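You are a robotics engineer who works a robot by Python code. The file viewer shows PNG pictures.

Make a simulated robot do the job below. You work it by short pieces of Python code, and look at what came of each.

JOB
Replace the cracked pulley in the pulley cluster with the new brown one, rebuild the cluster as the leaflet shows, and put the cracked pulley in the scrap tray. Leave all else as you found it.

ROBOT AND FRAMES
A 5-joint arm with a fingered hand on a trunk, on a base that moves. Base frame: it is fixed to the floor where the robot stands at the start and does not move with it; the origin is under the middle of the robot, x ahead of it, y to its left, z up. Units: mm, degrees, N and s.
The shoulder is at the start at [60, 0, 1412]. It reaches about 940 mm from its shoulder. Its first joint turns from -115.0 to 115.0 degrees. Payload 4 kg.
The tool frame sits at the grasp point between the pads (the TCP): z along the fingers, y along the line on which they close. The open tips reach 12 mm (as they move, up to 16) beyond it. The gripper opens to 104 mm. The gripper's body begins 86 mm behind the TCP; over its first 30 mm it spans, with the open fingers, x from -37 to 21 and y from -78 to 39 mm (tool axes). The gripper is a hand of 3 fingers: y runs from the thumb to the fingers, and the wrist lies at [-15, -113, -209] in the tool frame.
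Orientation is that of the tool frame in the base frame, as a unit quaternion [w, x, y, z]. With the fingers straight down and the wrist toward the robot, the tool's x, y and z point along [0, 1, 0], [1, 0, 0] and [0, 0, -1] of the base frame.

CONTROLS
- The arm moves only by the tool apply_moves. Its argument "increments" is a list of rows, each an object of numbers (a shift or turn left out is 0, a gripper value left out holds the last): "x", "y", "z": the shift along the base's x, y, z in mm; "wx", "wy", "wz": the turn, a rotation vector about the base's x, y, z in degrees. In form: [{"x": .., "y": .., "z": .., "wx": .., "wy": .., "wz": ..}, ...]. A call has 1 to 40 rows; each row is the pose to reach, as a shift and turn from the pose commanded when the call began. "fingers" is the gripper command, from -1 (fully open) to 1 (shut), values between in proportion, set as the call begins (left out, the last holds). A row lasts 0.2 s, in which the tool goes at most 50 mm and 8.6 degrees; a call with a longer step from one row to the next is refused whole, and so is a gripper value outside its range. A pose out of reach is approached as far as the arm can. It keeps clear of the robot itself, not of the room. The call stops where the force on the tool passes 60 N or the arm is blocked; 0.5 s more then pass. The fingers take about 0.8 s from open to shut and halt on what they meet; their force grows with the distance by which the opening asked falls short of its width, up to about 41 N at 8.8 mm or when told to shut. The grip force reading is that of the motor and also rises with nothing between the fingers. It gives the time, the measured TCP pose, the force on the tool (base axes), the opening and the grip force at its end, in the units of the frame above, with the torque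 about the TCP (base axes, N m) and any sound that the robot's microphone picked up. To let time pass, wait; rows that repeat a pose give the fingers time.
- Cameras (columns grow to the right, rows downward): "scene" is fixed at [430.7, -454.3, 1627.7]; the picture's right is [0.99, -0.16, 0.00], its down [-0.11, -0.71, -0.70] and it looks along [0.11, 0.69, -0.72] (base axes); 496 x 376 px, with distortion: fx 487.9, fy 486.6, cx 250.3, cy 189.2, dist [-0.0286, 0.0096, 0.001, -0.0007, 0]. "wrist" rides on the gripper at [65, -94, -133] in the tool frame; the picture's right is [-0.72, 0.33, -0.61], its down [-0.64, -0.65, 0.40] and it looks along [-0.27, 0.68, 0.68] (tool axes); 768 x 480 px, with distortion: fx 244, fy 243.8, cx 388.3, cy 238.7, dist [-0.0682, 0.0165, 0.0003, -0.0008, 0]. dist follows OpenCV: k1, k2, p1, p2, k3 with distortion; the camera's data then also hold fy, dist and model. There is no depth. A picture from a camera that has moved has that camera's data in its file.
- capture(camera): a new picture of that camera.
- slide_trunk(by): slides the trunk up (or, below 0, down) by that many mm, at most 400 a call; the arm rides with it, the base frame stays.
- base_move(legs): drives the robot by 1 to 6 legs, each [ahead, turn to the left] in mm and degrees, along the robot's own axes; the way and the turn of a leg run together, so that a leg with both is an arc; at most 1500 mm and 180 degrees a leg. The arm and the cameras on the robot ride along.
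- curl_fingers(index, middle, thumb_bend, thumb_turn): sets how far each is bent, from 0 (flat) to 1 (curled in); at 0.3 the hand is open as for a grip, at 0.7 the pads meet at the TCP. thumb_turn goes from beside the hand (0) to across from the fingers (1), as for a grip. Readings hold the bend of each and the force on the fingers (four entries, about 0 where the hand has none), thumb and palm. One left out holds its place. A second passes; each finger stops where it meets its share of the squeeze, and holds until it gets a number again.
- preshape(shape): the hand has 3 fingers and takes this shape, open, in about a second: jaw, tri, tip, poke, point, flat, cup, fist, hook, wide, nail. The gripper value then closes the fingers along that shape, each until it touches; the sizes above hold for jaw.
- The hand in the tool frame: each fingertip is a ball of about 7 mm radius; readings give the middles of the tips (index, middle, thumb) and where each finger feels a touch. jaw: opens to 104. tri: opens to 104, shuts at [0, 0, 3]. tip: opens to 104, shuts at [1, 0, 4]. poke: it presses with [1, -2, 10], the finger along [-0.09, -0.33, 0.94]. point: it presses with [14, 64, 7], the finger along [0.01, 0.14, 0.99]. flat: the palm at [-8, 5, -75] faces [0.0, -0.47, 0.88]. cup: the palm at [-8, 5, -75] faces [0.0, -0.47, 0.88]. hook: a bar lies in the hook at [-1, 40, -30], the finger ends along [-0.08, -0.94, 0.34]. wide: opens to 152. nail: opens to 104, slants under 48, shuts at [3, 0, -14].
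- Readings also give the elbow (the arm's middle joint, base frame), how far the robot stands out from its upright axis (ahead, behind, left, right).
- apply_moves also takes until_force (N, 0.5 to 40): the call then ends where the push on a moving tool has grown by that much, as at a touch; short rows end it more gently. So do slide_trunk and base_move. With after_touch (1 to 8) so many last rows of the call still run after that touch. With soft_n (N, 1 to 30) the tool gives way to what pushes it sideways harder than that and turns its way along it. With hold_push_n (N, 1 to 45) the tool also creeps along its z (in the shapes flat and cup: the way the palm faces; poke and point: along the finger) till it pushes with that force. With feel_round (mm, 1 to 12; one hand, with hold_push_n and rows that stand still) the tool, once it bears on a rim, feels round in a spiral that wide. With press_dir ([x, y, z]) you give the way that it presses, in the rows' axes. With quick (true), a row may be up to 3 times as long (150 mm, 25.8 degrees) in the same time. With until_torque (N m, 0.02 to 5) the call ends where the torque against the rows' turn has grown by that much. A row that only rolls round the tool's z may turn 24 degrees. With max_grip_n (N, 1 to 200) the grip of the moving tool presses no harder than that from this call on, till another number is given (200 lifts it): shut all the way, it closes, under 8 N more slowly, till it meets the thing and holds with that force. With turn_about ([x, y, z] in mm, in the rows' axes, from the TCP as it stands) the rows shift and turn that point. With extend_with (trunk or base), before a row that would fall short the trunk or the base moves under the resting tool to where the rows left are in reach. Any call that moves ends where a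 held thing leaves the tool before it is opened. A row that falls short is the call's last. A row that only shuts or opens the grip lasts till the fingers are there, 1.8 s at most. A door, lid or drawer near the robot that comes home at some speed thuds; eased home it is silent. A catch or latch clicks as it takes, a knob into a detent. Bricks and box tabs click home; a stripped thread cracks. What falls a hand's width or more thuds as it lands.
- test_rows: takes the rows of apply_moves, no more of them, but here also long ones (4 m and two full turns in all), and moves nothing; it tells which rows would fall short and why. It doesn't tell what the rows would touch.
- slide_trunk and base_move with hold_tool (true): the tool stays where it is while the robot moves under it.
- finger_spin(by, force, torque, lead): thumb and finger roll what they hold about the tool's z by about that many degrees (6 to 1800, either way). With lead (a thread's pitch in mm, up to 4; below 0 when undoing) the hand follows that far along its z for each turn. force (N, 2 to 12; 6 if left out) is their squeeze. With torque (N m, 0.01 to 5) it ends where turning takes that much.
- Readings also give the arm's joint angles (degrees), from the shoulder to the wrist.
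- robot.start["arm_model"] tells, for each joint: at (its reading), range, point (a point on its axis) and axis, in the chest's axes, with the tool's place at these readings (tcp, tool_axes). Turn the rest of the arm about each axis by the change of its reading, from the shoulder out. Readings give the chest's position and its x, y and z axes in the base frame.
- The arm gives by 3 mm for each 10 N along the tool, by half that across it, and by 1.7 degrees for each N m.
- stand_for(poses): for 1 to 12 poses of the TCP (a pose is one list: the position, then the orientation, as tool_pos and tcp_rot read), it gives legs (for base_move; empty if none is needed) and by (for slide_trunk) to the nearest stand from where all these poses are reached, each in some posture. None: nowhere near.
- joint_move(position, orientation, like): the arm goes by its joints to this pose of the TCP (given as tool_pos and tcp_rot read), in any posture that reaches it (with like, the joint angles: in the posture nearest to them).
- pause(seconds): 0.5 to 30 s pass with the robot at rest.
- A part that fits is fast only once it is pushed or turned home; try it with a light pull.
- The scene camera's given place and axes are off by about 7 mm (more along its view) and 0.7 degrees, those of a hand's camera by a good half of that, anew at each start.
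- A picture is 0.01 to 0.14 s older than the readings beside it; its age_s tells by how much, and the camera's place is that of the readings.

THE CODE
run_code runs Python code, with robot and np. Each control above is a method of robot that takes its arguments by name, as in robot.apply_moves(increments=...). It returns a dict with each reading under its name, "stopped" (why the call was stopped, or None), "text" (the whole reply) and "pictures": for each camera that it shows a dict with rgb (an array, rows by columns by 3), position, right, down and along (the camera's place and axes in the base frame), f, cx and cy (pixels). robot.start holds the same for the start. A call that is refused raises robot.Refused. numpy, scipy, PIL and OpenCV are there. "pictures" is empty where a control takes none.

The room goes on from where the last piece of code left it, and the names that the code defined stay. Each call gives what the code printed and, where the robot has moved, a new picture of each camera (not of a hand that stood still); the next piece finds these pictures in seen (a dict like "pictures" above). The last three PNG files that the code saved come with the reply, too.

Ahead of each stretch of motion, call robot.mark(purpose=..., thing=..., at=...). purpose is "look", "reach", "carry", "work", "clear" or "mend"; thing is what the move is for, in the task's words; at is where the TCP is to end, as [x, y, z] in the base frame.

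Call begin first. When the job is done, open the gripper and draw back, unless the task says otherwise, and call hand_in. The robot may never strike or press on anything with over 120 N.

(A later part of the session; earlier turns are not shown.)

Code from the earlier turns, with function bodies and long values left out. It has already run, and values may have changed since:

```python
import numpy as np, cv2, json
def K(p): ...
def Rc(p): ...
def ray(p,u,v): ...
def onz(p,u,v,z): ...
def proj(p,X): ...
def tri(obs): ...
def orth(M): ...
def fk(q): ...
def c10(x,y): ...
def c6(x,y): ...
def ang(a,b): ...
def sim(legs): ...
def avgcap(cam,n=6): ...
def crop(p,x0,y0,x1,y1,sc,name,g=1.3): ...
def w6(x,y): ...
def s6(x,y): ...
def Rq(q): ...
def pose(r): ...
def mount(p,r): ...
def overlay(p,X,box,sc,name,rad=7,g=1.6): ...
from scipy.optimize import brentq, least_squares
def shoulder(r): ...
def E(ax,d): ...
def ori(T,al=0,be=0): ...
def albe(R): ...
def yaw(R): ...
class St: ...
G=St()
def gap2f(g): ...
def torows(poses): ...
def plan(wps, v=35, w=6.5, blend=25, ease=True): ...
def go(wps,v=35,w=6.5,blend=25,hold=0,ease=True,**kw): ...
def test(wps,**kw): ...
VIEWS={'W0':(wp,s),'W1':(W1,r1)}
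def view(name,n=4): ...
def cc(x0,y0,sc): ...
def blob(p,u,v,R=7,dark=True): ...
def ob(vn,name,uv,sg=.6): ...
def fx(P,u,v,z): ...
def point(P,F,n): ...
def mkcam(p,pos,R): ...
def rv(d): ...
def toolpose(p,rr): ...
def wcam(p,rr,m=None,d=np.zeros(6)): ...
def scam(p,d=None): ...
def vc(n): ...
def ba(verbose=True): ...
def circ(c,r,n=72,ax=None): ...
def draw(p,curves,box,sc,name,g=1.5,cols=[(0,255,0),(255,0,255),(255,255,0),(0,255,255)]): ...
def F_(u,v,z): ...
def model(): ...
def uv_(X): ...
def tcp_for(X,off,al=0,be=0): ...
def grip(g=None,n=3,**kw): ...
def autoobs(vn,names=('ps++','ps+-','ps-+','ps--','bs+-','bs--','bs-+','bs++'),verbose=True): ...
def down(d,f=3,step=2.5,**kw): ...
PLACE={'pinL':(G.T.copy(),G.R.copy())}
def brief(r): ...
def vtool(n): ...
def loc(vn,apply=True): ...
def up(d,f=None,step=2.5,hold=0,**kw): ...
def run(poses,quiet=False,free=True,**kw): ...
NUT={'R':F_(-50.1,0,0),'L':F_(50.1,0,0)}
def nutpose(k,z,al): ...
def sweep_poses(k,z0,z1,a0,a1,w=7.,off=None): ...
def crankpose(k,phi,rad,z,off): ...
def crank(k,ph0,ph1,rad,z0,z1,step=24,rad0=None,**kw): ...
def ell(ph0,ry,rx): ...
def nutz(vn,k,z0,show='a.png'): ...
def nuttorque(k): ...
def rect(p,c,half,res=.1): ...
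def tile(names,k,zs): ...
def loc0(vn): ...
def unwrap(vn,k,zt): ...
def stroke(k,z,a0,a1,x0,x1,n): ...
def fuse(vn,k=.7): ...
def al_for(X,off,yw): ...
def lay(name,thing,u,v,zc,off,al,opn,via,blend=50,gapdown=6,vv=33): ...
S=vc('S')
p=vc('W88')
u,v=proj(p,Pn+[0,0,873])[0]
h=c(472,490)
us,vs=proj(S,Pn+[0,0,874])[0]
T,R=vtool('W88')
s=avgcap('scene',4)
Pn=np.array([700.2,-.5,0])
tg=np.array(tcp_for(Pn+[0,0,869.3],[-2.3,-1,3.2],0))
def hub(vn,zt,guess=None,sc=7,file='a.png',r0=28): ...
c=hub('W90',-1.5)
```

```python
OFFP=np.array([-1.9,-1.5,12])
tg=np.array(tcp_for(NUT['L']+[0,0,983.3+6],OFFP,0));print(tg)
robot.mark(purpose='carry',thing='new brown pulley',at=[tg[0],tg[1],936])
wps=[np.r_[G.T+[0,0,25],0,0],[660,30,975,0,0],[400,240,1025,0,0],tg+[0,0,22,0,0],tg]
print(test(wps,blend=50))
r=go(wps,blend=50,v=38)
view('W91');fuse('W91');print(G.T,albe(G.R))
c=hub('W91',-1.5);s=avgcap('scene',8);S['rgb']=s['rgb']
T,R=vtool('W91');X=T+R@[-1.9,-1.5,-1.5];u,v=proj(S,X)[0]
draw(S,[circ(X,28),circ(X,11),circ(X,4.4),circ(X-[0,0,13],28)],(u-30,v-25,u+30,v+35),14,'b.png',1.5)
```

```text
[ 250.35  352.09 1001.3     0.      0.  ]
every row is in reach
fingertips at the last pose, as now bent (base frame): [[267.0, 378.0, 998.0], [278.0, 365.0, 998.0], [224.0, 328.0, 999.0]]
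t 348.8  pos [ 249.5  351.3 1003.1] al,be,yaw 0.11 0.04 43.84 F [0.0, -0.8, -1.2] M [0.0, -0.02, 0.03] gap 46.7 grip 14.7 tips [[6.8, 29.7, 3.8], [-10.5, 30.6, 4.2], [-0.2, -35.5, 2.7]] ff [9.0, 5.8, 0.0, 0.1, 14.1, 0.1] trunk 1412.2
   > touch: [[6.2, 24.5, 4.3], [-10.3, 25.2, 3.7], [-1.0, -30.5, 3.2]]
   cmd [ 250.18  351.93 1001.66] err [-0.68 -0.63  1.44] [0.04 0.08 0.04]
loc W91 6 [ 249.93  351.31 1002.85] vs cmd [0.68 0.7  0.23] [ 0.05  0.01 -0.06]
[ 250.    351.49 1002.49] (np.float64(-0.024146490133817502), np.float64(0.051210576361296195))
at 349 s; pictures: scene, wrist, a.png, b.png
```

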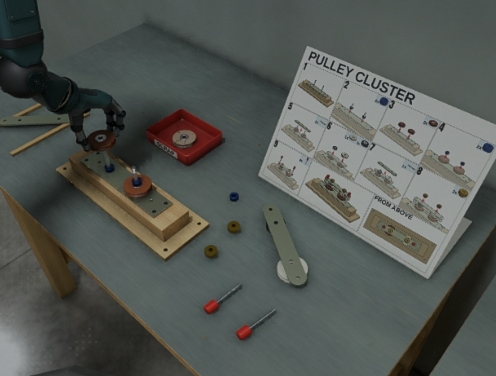

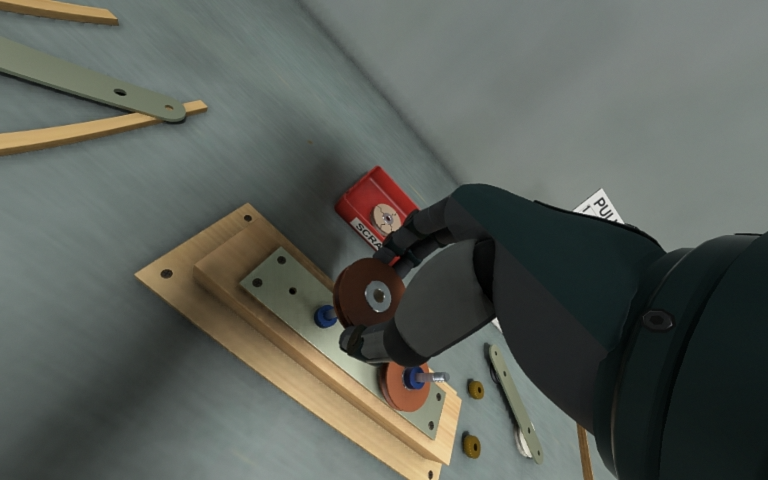

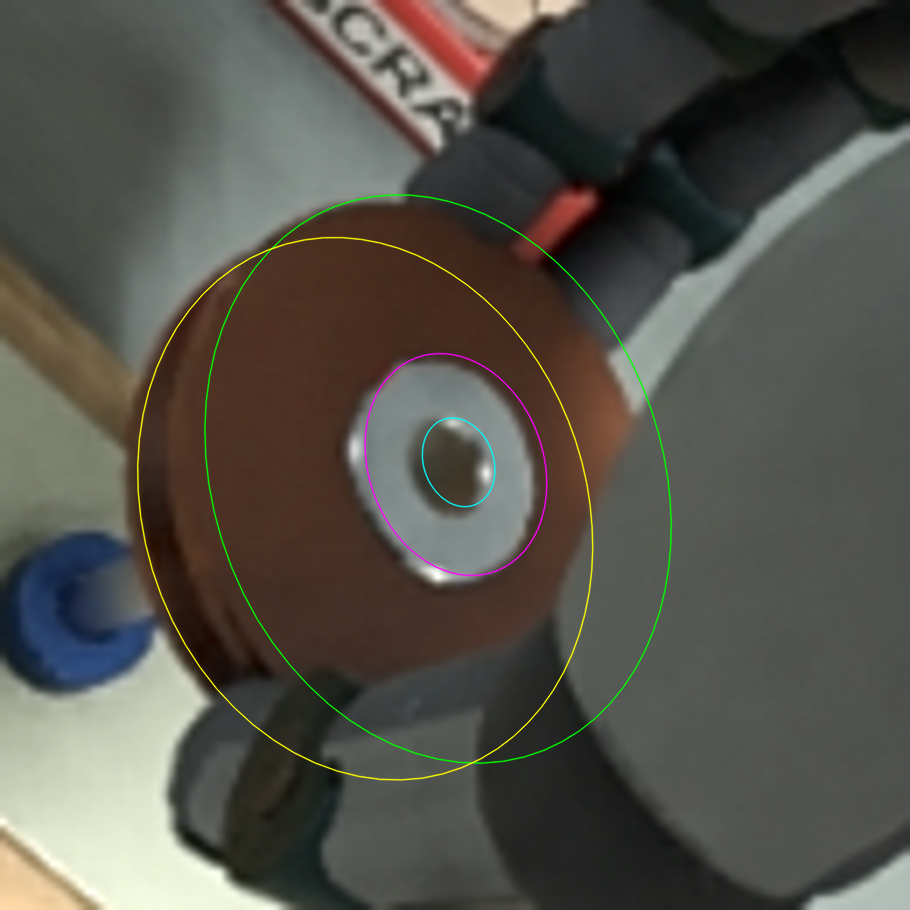

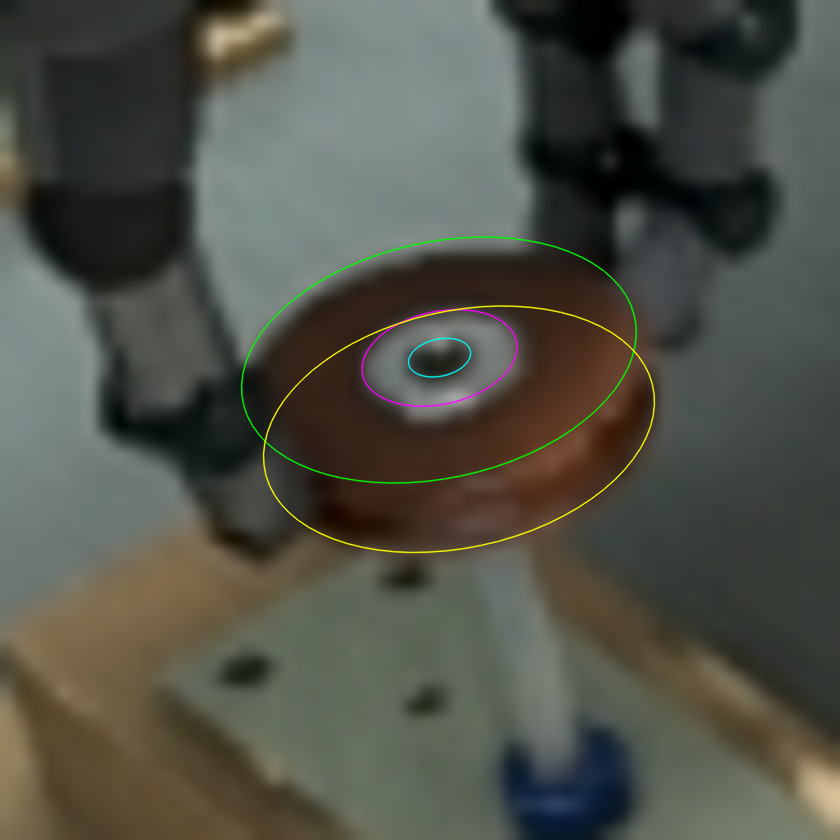

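```python
def edgefit(cams,X0,circs,ax0=np.array([0,0,1.]),it=4,show=True,prior=8.,srch=3.):
    # circs: list of (cam index, r, dz, angles(deg, world) list, polarity); fit centre and axis from colour edges
    x=np.r_[X0,ax0[0]/ax0[2],ax0[1]/ax0[2]]
    def pts(x,r,dz,an):
        ax=np.array([x[3],x[4],1.]);ax/=np.linalg.norm(ax);e1=np.array([1,0,0.])-ax*ax[0];e1/=np.linalg.norm(e1);e2=np.cross(ax,e1);a=np.radians(an)
        return x[:3]+ax*dz+r*(np.outer(np.cos(a),e1)+np.outer(np.sin(a),e2))
    for k in range(it):
        M=[]
        for ci,r,dz,an in circs:
            p=cams[ci];an=np.array(an,float);q=proj(p,pts(x,r,dz,an));t=proj(p,pts(x,r,dz,an+1))-q;t/=np.linalg.norm(t,axis=1)[:,None];n=np.c_[t[:,1],-t[:,0]]
            ss=np.arange(-srch,srch+.01,.1)*(1 if k<2 else .6);im=np.log(p['rgb'].astype(np.float32)+25)
            P=(q[:,None]+n[:,None]*ss[None,:,None]).astype(np.float32);pr=cv2.remap(im,P[...,0],P[...,1],cv2.INTER_CUBIC)
            from scipy.ndimage import gaussian_filter1d as gf
            g=np.linalg.norm(gf(pr,3,axis=1,order=1,mode='nearest'),axis=2);j=g.argmax(1);ok=(j>1)&(j<len(ss)-2)
            M.append((p,r,dz,an[ok],(q+n*ss[j][:,None])[ok],n[ok]))
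        f=lambda x:np.concatenate([((proj(p,pts(x,r,dz,an))-e)*n).sum(1) for p,r,dz,an,e,n in M if len(an)]+[x[3:]*prior*.3])
        sol=least_squares(f,x,loss='soft_l1',f_scale=.3);x=sol.x
    ax=np.array([x[3],x[4],1.]);ax/=np.linalg.norm(ax)
    print('centre',x[:3],'axis',ax,'tilt %.1f'%np.degrees(np.arccos(ax[2])),'rms %.2f'%np.sqrt(np.mean(sol.fun**2)),len(sol.fun))
    return x[:3],ax,M
p=vc('W91');h=c(449,470);hs=cc(int(u-30),int(v-25),14)(441,361)
X,e=tri([(p,*h),(S,*hs)]);print(X,e,R.T@(X-T))
yw=yaw(R)
A=lambda a,b,st=8: list(np.arange(a,b,st)+yw)
X1,ax,M=edgefit([p,S],X,[(0,11,0,A(0,360,12)),(0,4.5,0,A(0,360,20)),(0,28,-1.2,A(25,150)+A(-70,-25)),(1,11,0,A(0,360,20)),(1,28,-1.2,A(30,150,12)+A(-150,-30,12))])
print('in tool',R.T@(X1-T),R.T@ax)
for q,f,hw,sc in((p,'a.png',60,7),(S,'b.png',30,14)):
    u1,v1=proj(q,X1)[0];draw(q,[circ(X1-1.2*ax,28,ax=ax),circ(X1,11,ax=ax),circ(X1,4.5,ax=ax),circ(X1-ax*12.8,28,ax=ax)],(u1-hw,v1-hw,u1+hw,v1+hw),sc,f,2.2)
```

```text
[ 250.16  348.59 1003.63] [0.2, 0.2] [-2.12 -1.72 -0.78]
centre [ 250.24  348.82 1002.76] axis [-0.01 -0.03  1.  ] tilt 1.8 rms 0.65 110
in tool [-2.01 -1.5   0.1 ] [-0.02 -0.03 -1.  ]
at 349 s; pictures: a.png, b.png
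```

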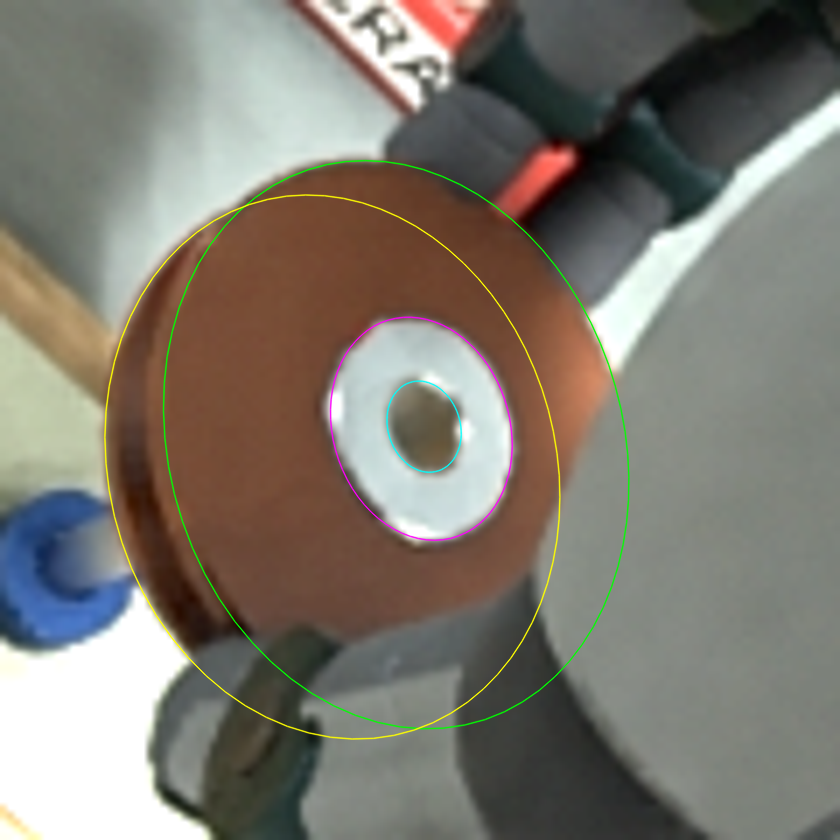

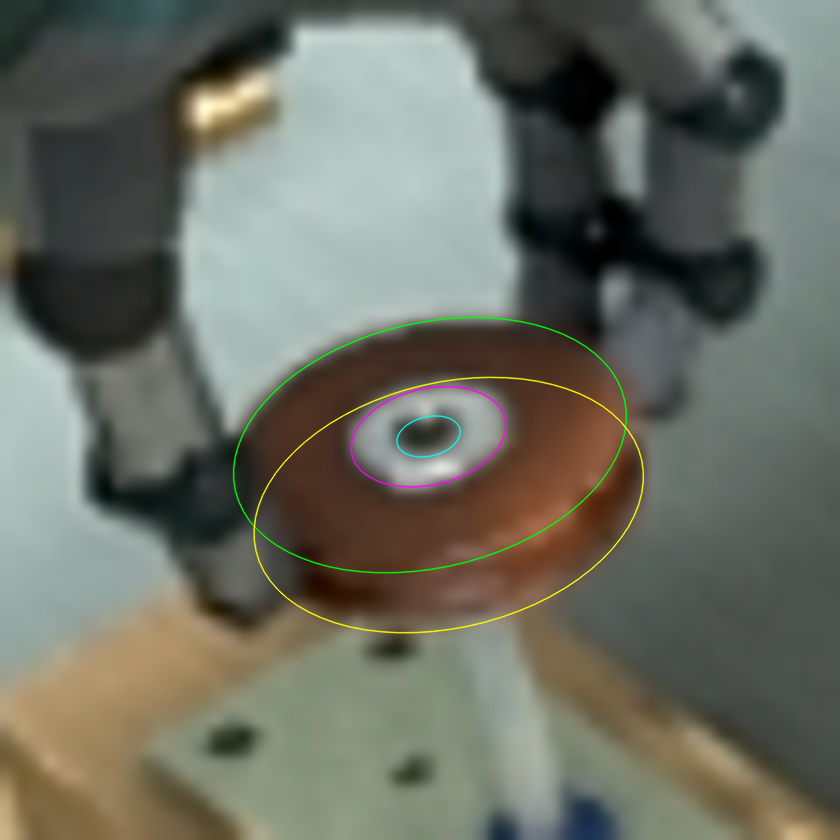

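```python
def onto(k,off,zs,al=0,be=0,f=3,**kw):
    # zs: heights of the part's lower bore mouth
    ps=[]
    for z in zs:
        q=tcp_for(NUT[k]+[0,0,z],off,al,be);ps.append((np.array(q[:3]),ori(q[:3],al,be)))
    return run(ps,free=False,until_force=f,**kw)
OFFP=np.array([-1.85,-1.3,13.3]);print(NUT['L'],G.T+G.R@OFFP)
robot.mark(purpose='carry',thing='new brown pulley',at=[250.3,352,937])
r=onto('L',OFFP,[988,986,984.5,983,981.5,980,977.5,974]+list(np.arange(969,928,-5))+[926.5,924.5,922.5,921])
view('W92');fuse('W92');print(G.T+G.R@OFFP)
```

```text
[250.58 349.68   0.  ] [250.34 349.25 989.19]
t 353.6 STOP pos [250.5 351.4 937.3] al,be,yaw 0.11 0.04 43.84 F [0.3, -0.6, 1.0] M [-0.03, -0.04, 0.01] gap 46.7 grip 15.5 tips [[6.2, 29.1, 4.2], [-11.2, 29.2, 4.3], [-0.2, -35.5, 2.7]] ff [9.0, 5.8, 0.0, 0.0, 14.2, 0.0] trunk 1412.1
   > touch: [[5.6, 25.3, 3.6], [-10.3, 24.5, 4.1], [-1.4, -29.5, 3.0]]
   > stopped in row 21: the force on the tool changed by as much as was asked; the commanded pose now lies on the row's line, as far along as the tool got
   cmd [250.24 351.91 937.3 ] err [ 0.26 -0.51  0.  ] [0.04 0.11 0.05]
loc W92 7 [249.96 352.25 937.05] vs cmd [-0.18  1.19  0.45] [ 0.01 -0.02 -0.04]
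[250.38 349.9  923.83]
at 354 s; pictures: scene, wrist
```

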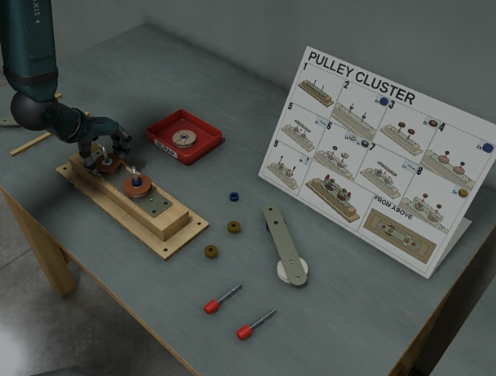

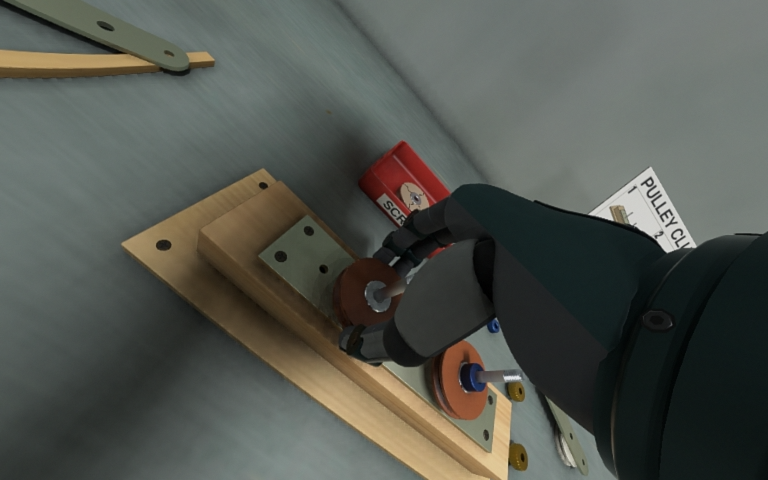

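```python
S['rgb']=avgcap('scene',8)['rgb']
T0,R0=PLACE['spacer'];Xs=F_(-170,150,870.3);pl=vc('spacer_laid')
u,v=proj(S,Xs)[0];print(u,v)
b=blob(S,u,v+1,9);print(b,onz(S,*b,865.3))
Xs=np.r_[onz(S,*b,865.3)[:2],870.3]
draw(S,[circ(Xs,10),circ(Xs,4.4),circ(Xs-[0,0,10],10)],(u-15,v-15,u+15,v+15),20,'b.png',1.5)
tg=np.array(tcp_for(np.r_[Xs[:2],869.3],[-2.3,-1,3.2],0));print(tg)
robot.mark(purpose='clear',thing='new brown pulley',at=(G.T+[0,0,70]).tolist())
r=grip(68,n=1)
r=go([np.r_[G.T+[0,0,45],0,0]],v=25,ease=True) if False else None
robot.mark(purpose='reach',thing='blue spacer',at=tg[:3].tolist())
Tq=G.T.copy()
r=go([np.r_[Tq+[0,0,78],0,0],[420,325,1005,0,0],tg+[0,0,70,0,0],tg+[0,0,26,0,0]],blend=28,v=35)
view('W93');p=vc('W93');u,v=proj(p,Xs)[0]
draw(p,[circ(Xs,10),circ(Xs,4.4),circ(Xs-[0,0,10],10)],(u-50,v-50,u+50,v+50),9,'a.png',1.3)
```

```text
232.29204427210314 194.8090713922315
(np.float64(233.75426449768943), np.float64(196.68524187301333)) [507.55 268.58 865.3 ]
[507.73 271.08 872.5    0.     0.  ]
t 354.5  pos [250.5 351.4 937. ] al,be,yaw 0.06 0.15 43.84 F [0.3, 0.0, -1.0] M [-0.01, 0.02, 0.0] gap 69.3 grip 0.0 tips [[5.7, 40.7, 4.4], [-10.2, 40.7, 4.1], [-0.3, -43.2, 2.9]] ff [0.1, 0.0, 0.1, 0.0, 0.0, 0.0] trunk 1412.1
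   > mean force: [0.14, 0.04, 0.44]
   cmd [250.04 352.14 937.12] err [ 0.46 -0.74 -0.12] [-0.02  0.11  0.  ]
t 357.8  pos [508.8 272.1 899.2] al,be,yaw -0.03 -0.16 19.54 F [0.6, 0.6, 0.0] M [0.0, 0.02, -0.03] gap 68.5 grip 0.0 tips [[5.7, 40.7, 4.4], [-10.2, 40.7, 4.1], [0.5, -42.0, 3.7]] ff [0.1, 0.0, 0.1, 0.0, 0.0, 0.0] trunk 1412.2
   cmd [507.94 271.29 898.64] err [0.86 0.81 0.56] [ 0.02 -0.13  0.09]
at 358 s; pictures: scene, wrist, b.png, a.png
```

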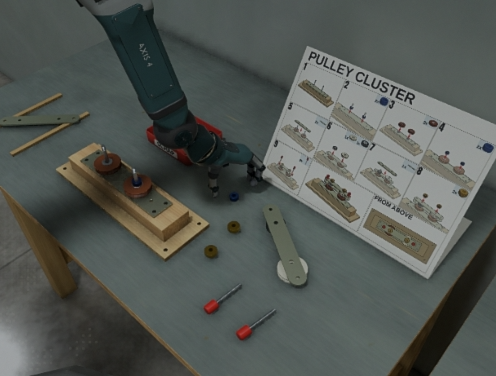

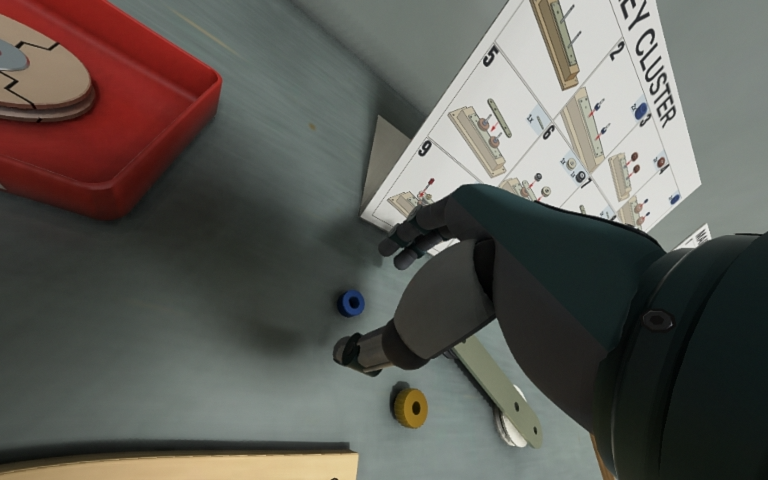

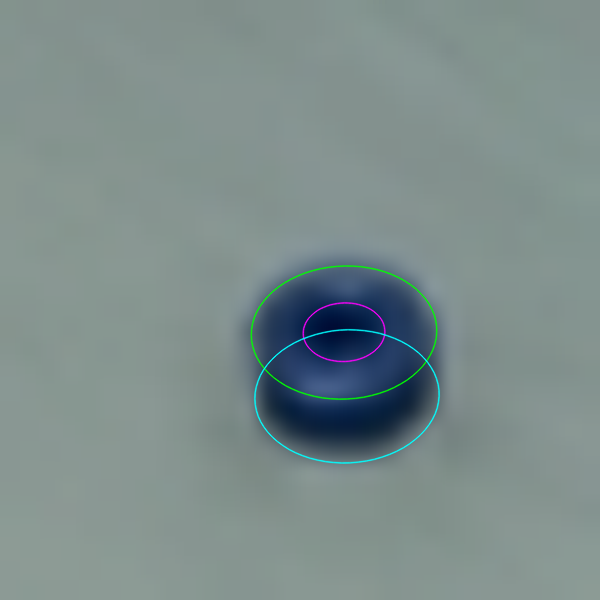

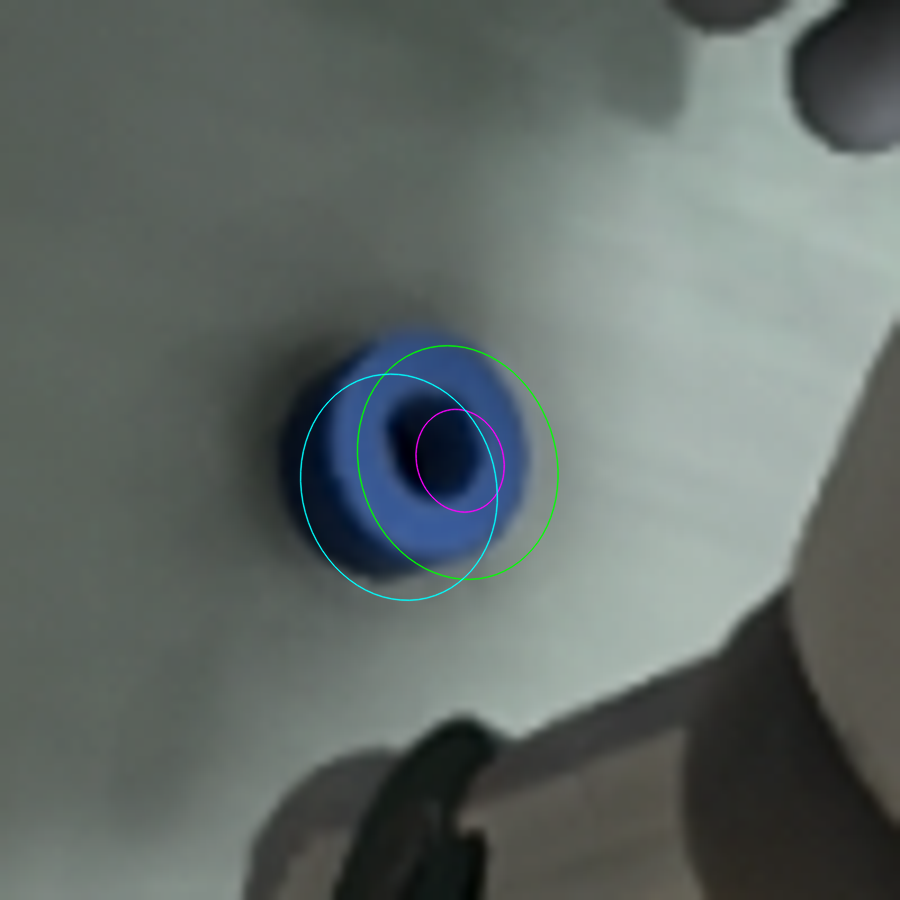

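```python
c=cc(int(u-50),int(v-50),9);h=c(432,446);T,R=vtool('W93');print(T,G.T)
for z in (871.3,870.3,869.3): X=onz(p,*h,z);print(X,R.T@(X-T))
S['rgb']=avgcap('scene',8)['rgb']
X1,ax,M=edgefit([p,S],onz(p,*h,870.3),[(0,10,0,list(range(0,360,15))),(0,4.5,0,list(range(0,360,20))),(0,10,-10,list(np.arange(120,200,10)+yaw(R)))],prior=100)
print(R.T@(X1-T))
X2,e=tri([(p,*h),(S,*proj(S,Xs+[0,.5,0])[0])]);print(X2,e,R.T@(X2-T))
print(G.r['fingertips'])
```

```text
[507.69 270.64 898.94] [507.94 271.29 898.64]
[505.43 271.3  871.3 ] [ 1.41 -1.94 27.63]
[506.06 271.12 870.3 ] [ 1.03 -1.4  28.63]
[506.7  270.94 869.3 ] [ 0.65 -0.87 29.63]
centre [509.52 270.04 865.07] axis [-0.01 -0.    1.  ] tilt 0.6 rms 0.29 52
[-1.13  1.49 33.87]
[507.57 270.82 868.3 ] [0.2, 0.2] [ 0.25 -0.08 30.63]
[[5.7, 40.7, 4.4], [-10.2, 40.7, 4.1], [0.5, -42.0, 3.7]]
at 358 s; pictures: none, as the robot has not moved
```

```python
Xs=G.T+G.R@np.array([.3,-.8,29]);tg=np.array(tcp_for(np.r_[Xs[:2],869.3],[-2.3,-1,3.2],0));print(tg)
robot.mark(purpose='reach',thing='blue spacer',at=tg[:3].tolist())
r=go([tg+[0,0,6,0,0]],v=15,fingers=gap2f(34))
r=down(9,2.5,2)
view('W94');p=vc('W94');T,R=vtool('W94');X=T+R@[-2.3,-1,2.5];u,v=proj(p,X)[0]
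draw(p,[circ(X,10),circ(X,4.4),circ(X-[0,0,10],10)],(u-50,v-50,u+50,v+50),9,'a.png',1.5)
```

```text
[507.27 273.81 872.5    0.     0.  ]
t 359.0  pos [507.6 273.  879.4] al,be,yaw 0.23 -0.12 19.63 F [-0.1, -0.2, 0.5] M [-0.01, 0.01, 0.0] gap 34.1 grip 0.0 tips [[5.6, 21.5, 3.0], [-11.1, 23.0, 3.0], [1.3, -23.0, 2.6]] ff [0.0, 0.1, 0.1, 0.1, 0.0, 0.0] trunk 1412.2
   cmd [507.34 273.65 878.68] err [ 0.26 -0.65  0.72] [ 0.2  -0.03 -0.06]
t 360.5 STOP pos [506.9 274.7 871.5] al,be,yaw 0.16 -0.03 19.63 F [0.7, -0.4, 0.6] M [0.0, 0.01, -0.01] gap 35.6 grip 0.0 tips [[6.1, 24.6, 4.2], [-10.4, 24.6, 4.3], [0.3, -25.4, 3.3]] ff [0.0, 0.0, 0.0, 0.0, 0.5, 0.0] trunk 1412.1
   > touch: [-, -, [3.6, -28.3, 11.7]]
   > stopped in row 5: the force on the tool changed by as much as was asked; the commanded pose now lies on the row's line, as far along as the tool got
   cmd [507.34 273.65 871.5 ] err [-0.44  1.05  0.  ] [0.11 0.04 0.01]
at 361 s; pictures: scene, wrist, a.png
```

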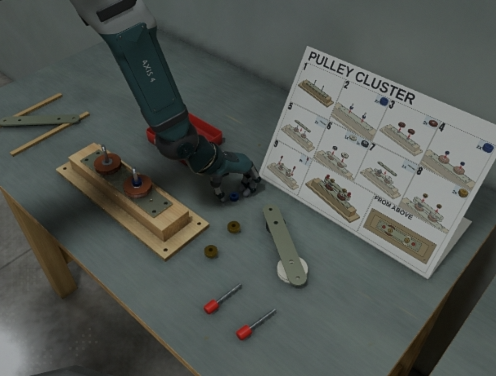

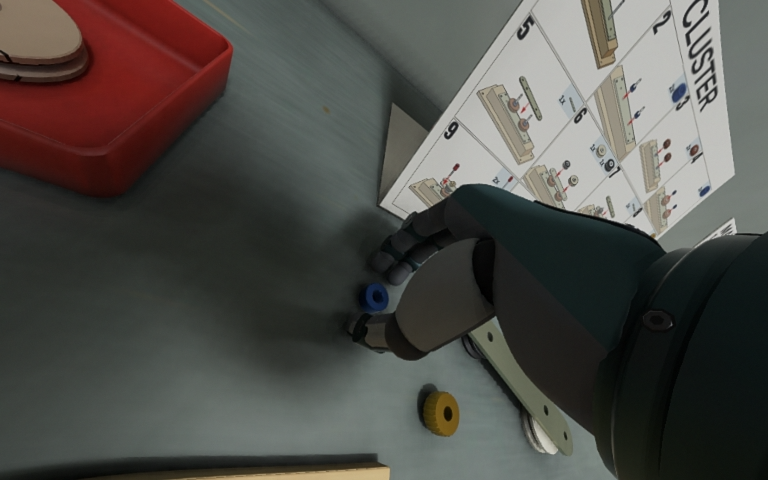

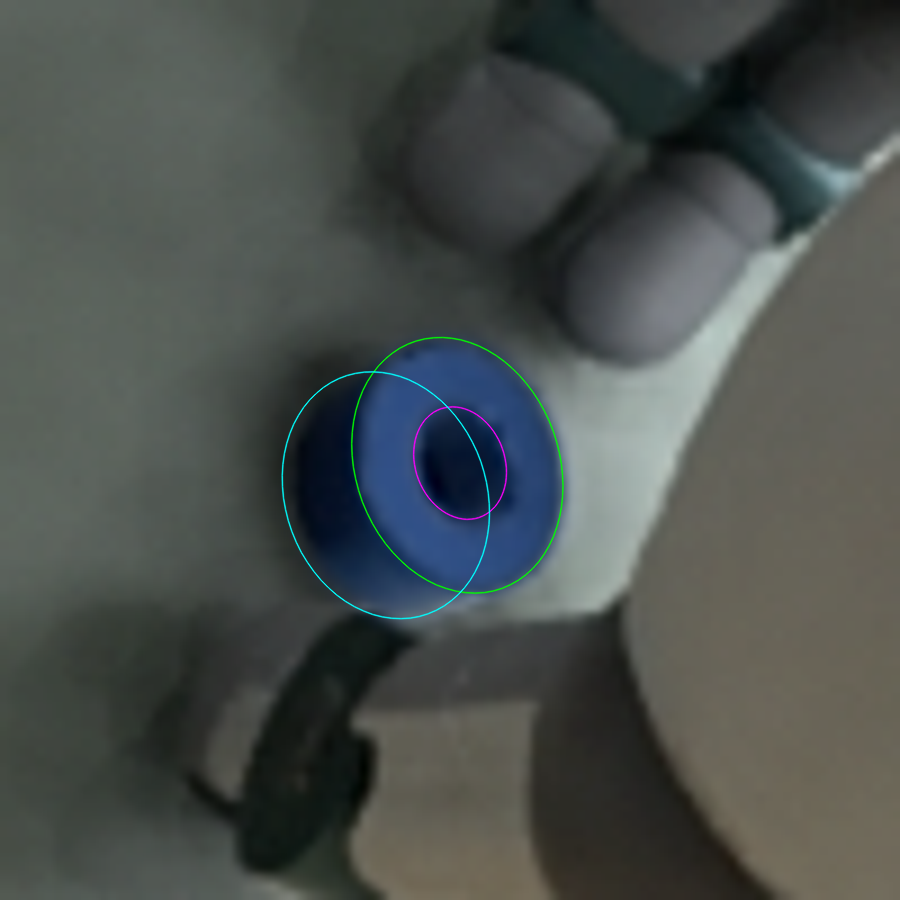

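```python
r=run([(G.T+[0,0,.2],G.R)]*3,free=False,fingers=1.,max_grip_n=9)
view('W95');p=vc('W95');T,R=vtool('W95');X=T+R@[-2.3,-1,2.5];u,v=proj(p,X)[0]
draw(p,[circ(X,10),circ(X,4.4),circ(X-[0,0,10],10)],(u-50,v-50,u+50,v+50),9,'a.png',1.8)
```

```text
t 361.6  pos [506.9 274.6 871.9] al,be,yaw 0.16 -0.03 19.63 F [-0.7, 0.6, 1.5] M [-0.03, 0.06, 0.0] gap 14.9 grip 0.1 tips [[5.8, 11.7, 4.5], [-10.4, 12.7, 4.4], [0.5, -17.3, 2.7]] ff [0.3, 0.7, 0.0, 0.1, 2.4, 0.0] trunk 1412.2
   > mean force: [-0.13, -0.09, 0.99]
   > touch: [[3.2, 6.7, 3.6], [-9.0, 6.5, 4.0], [2.0, -16.1, 9.3]]
   cmd [507.34 273.65 871.7 ] err [-0.44  0.95  0.2 ] [0.11 0.04 0.01]
at 362 s; pictures: scene, wrist, a.png
```

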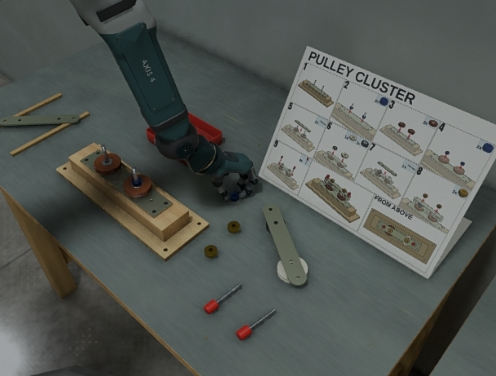

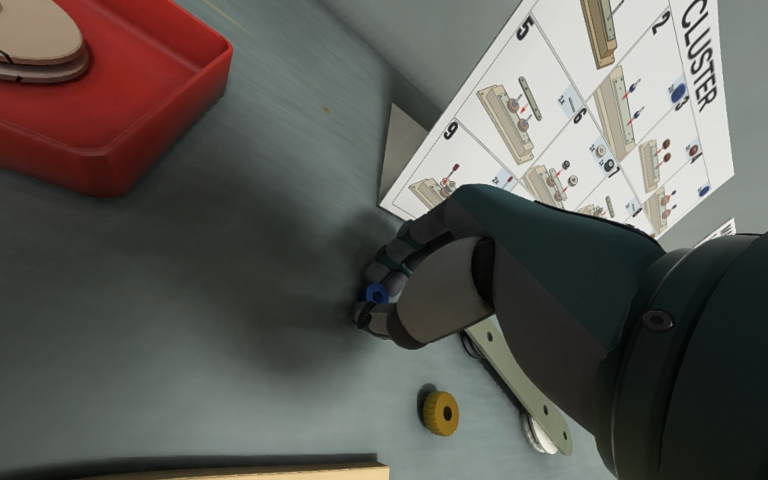

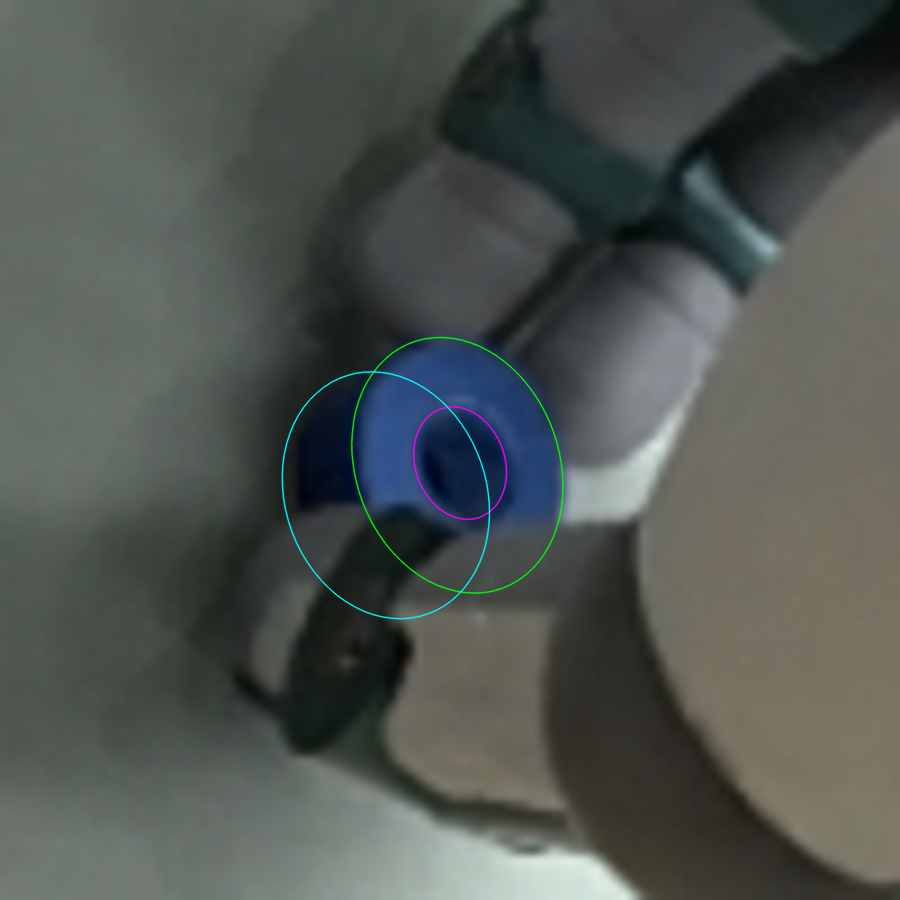

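```python
r=robot.pause(seconds=.5);G.r=r;brief(r)
view('W96');p=vc('W96');T,R=vtool('W96');X=T+R@[-2.3,-1,2.5];u,v=proj(p,X)[0]
draw(p,[circ(X,10),circ(X,4.4),circ(X-[0,0,10],10)],(u-50,v-50,u+50,v+50),9,'a.png',1.8)
```

```text
t 362.1  pos [506.8 274.6 871.7] al,be,yaw 0.16 -0.03 19.63 F [-0.8, 0.4, 0.9] M [-0.03, -0.01, 0.0] gap 12.1 grip 9.1 tips [[6.5, 10.4, 4.0], [-10.4, 12.7, 4.4], [0.9, -13.9, 3.0]] ff [3.3, 2.8, 0.0, 0.0, 6.4, 0.1] trunk 1412.1
   > mean force: [-0.29, -0.49, 1.63]
   > touch: [[3.3, 5.0, 4.0], [-10.1, 7.9, 3.6], [-0.6, -8.7, 3.3]]
at 362 s; pictures: scene, wrist, a.png
```

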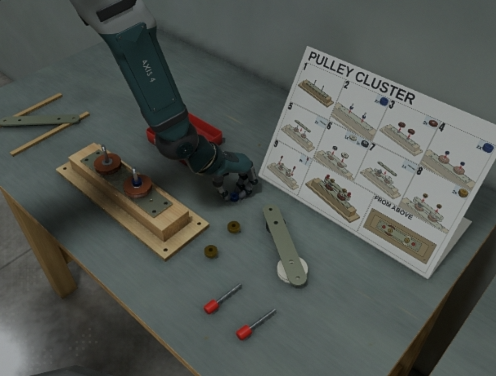

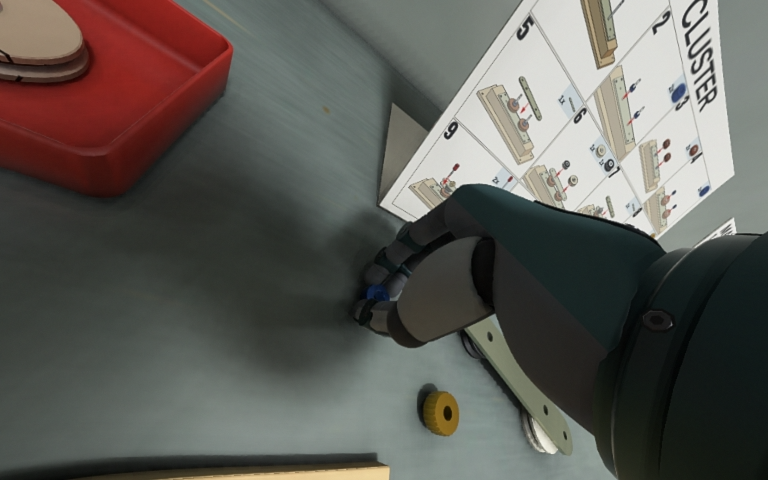

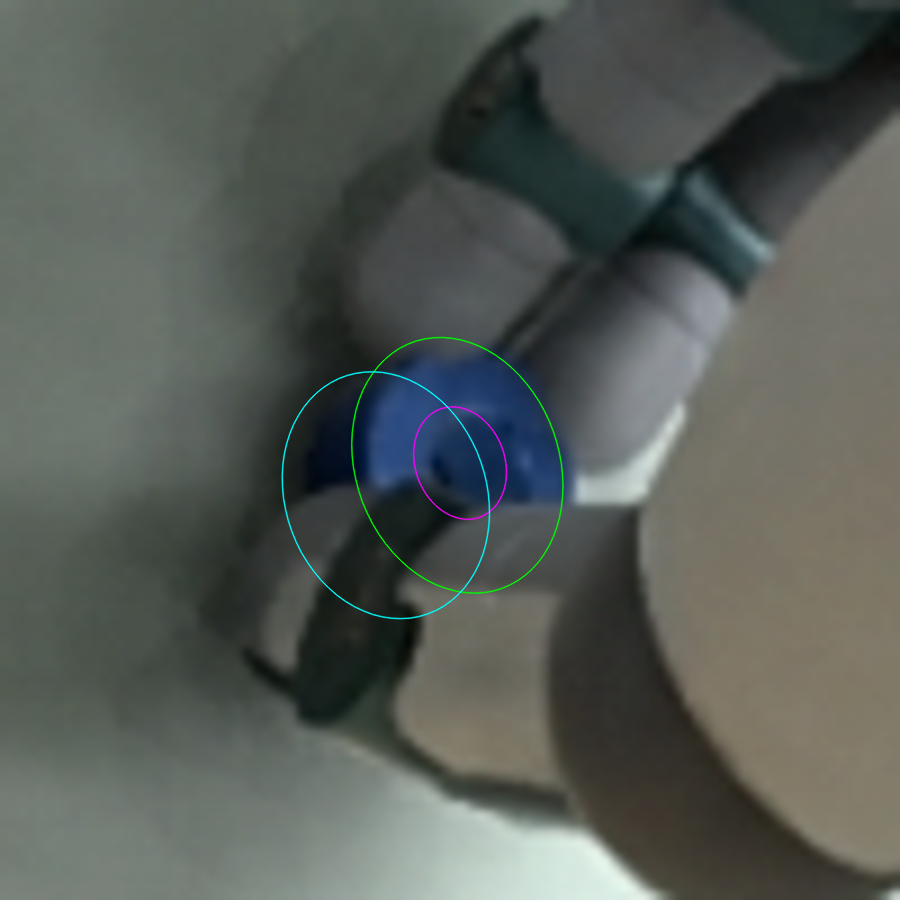

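```python
OFFS=np.array([-3.2,-1.5,11.7])
tg=np.array(tcp_for(NUT['L']+[0,0,983.3+6],OFFS,0));print(tg)
robot.mark(purpose='carry',thing='blue spacer',at=[tg[0],tg[1],949.5])
r=go([np.r_[G.T+[0,0,30],0,0],[440,305,1010,0,0],tg+[0,0,22,0,0],tg],blend=45,v=35)
view('W97');fuse('W97');print(G.T,albe(G.R))
p=vc('W97');T,R=vtool('W97');X=T+R@[-3.2,-1.5,1.7];u,v=proj(p,X)[0]
draw(p,[circ(X,10),circ(X,4.4),circ(X-[0,0,10],10)],(u-45,v-45,u+45,v+45),10,'a.png',2.2)
S['rgb']=avgcap('scene',8)['rgb'];us,vs=proj(S,X)[0]
draw(S,[circ(X,10),circ(X,4.4),circ(X-[0,0,10],10),circ(NUT['L']+[0,0,983.3],4)],(us-20,vs-20,us+20,vs+25),20,'b.png',2.)
```

```text
[ 249.44  353.02 1001.      0.      0.  ]
t 365.2  pos [ 248.8  352.3 1000.2] al,be,yaw 0.32 0.13 43.84 F [0.7, -0.5, 0.3] M [-0.01, 0.0, -0.06] gap 10.2 grip 6.4 tips [[6.5, 10.0, 5.0], [-10.4, 12.7, 4.4], [0.3, -14.4, 2.3]] ff [2.3, 3.6, 0.1, 0.0, 5.8, 0.0] trunk 1412.2
   > touch: [[3.8, 5.9, 3.9], [-8.5, 7.7, 3.6], [-1.7, -9.0, 3.5]]
   cmd [ 249.31  352.88 1000.84] err [-0.51 -0.58 -0.64] [ 0.11  0.25 -0.12]
loc W97 6 [ 248.52  352.66 1000.57] vs cmd [0.1  0.13 0.02] [ 0.02  0.01 -0.  ]
[ 248.76  352.72 1000.65] (np.float64(0.1276744302856091), np.float64(0.1033309255195401))
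at 365 s; pictures: scene, wrist, a.png, b.png
```

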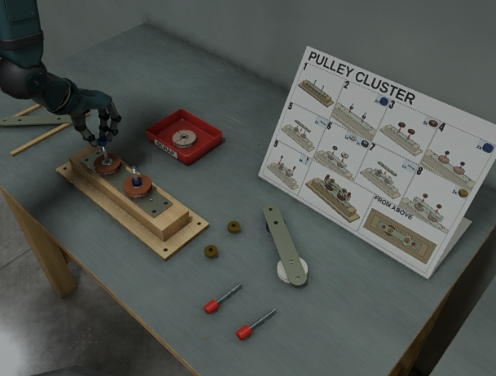

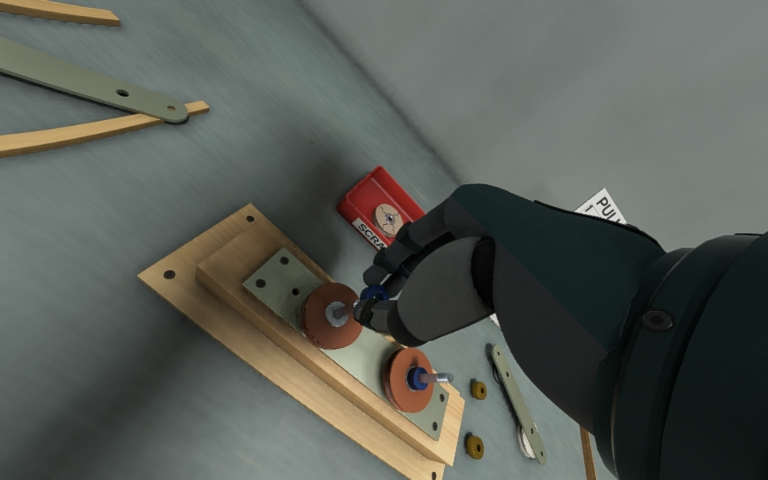

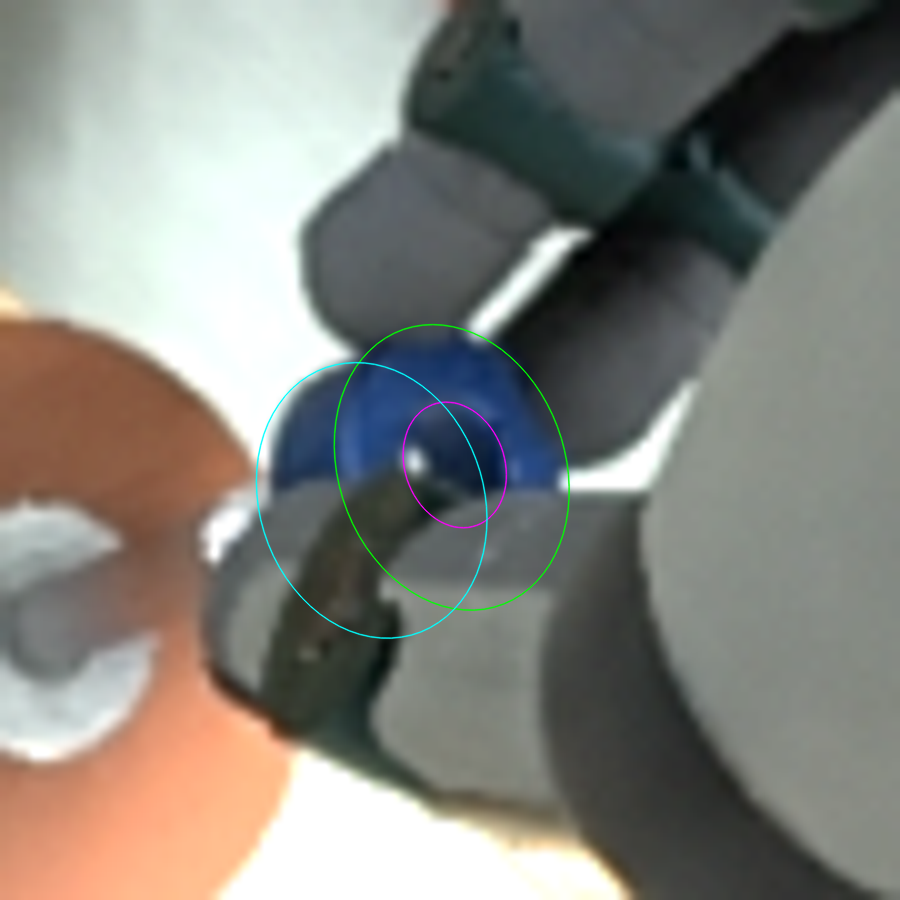

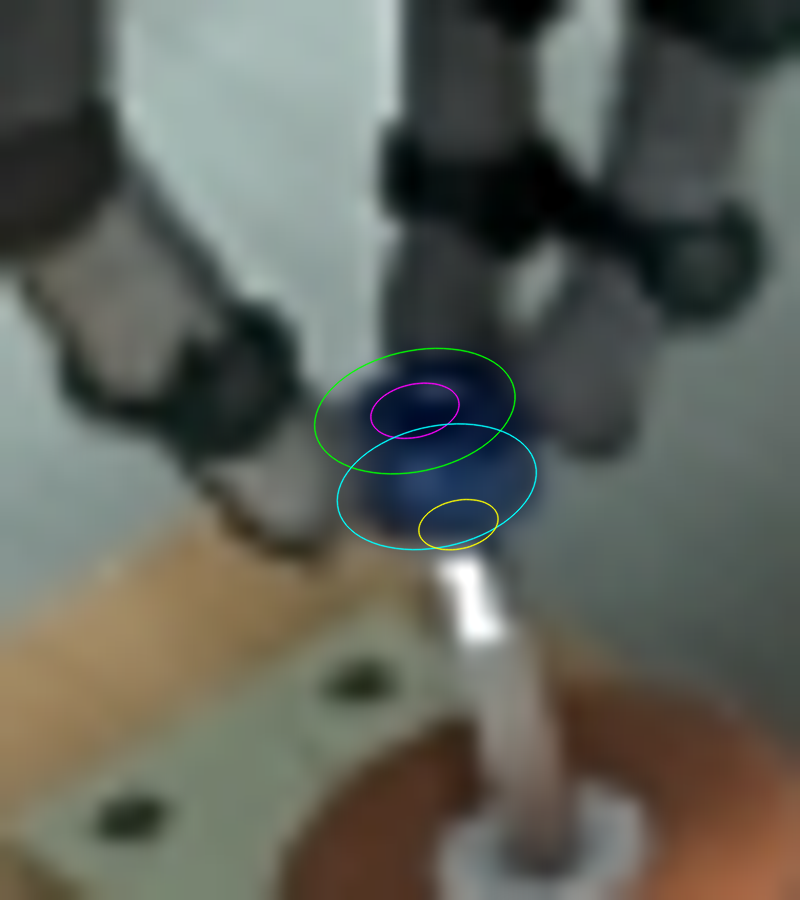

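```python
OFFS=np.array([-3.9,-1.0,11.5])
robot.mark(purpose='carry',thing='blue spacer',at=[249,353,949.5])
r=onto('L',OFFS,[988,986,984.8,983.6,982.4,981.2,980,977.5,974]+list(np.arange(969,943,-5))+[941,939,937.5,936],f=2)
view('W98');fuse('W98');print(G.T+G.R@OFFS)
p=vc('W98');T,R=vtool('W98');X=T+R@[-3.9,-1,1.5];u,v=proj(p,X)[0]
draw(p,[circ(X,10),circ(X,4.4),circ(X-[0,0,10],10)],(u-45,v-45,u+45,v+45),10,'a.png',2.2)
```

```text
t 369.8 STOP pos [248.8 354.4 949.4] al,be,yaw 0.15 -0.06 44.10 F [-0.5, -0.3, 1.3] M [-0.02, 0.02, 0.02] gap 11.5 grip 7.9 tips [[5.9, 10.4, 3.6], [-11.2, 11.6, 2.7], [0.3, -14.4, 2.3]] ff [3.0, 4.4, 0.0, 0.1, 6.9, 0.0] trunk 1412.2
   > touch: [[2.4, 5.7, 2.9], [-10.3, 8.0, 2.7], [-0.7, -9.6, 2.5]]
   > stopped in row 19: the force on the tool changed by as much as was asked; the commanded pose now lies on the row's line, as far along as the tool got
   cmd [248.59 353.17 949.4 ] err [0.21 1.23 0.  ] [0.15 0.06 0.01]
loc W98 6 [248.4  353.56 949.58] vs cmd [0.14 0.04 0.2 ] [ 0.02  0.03 -0.02]
[250.46 349.95 938.02]
at 370 s; pictures: scene, wrist, a.png
```

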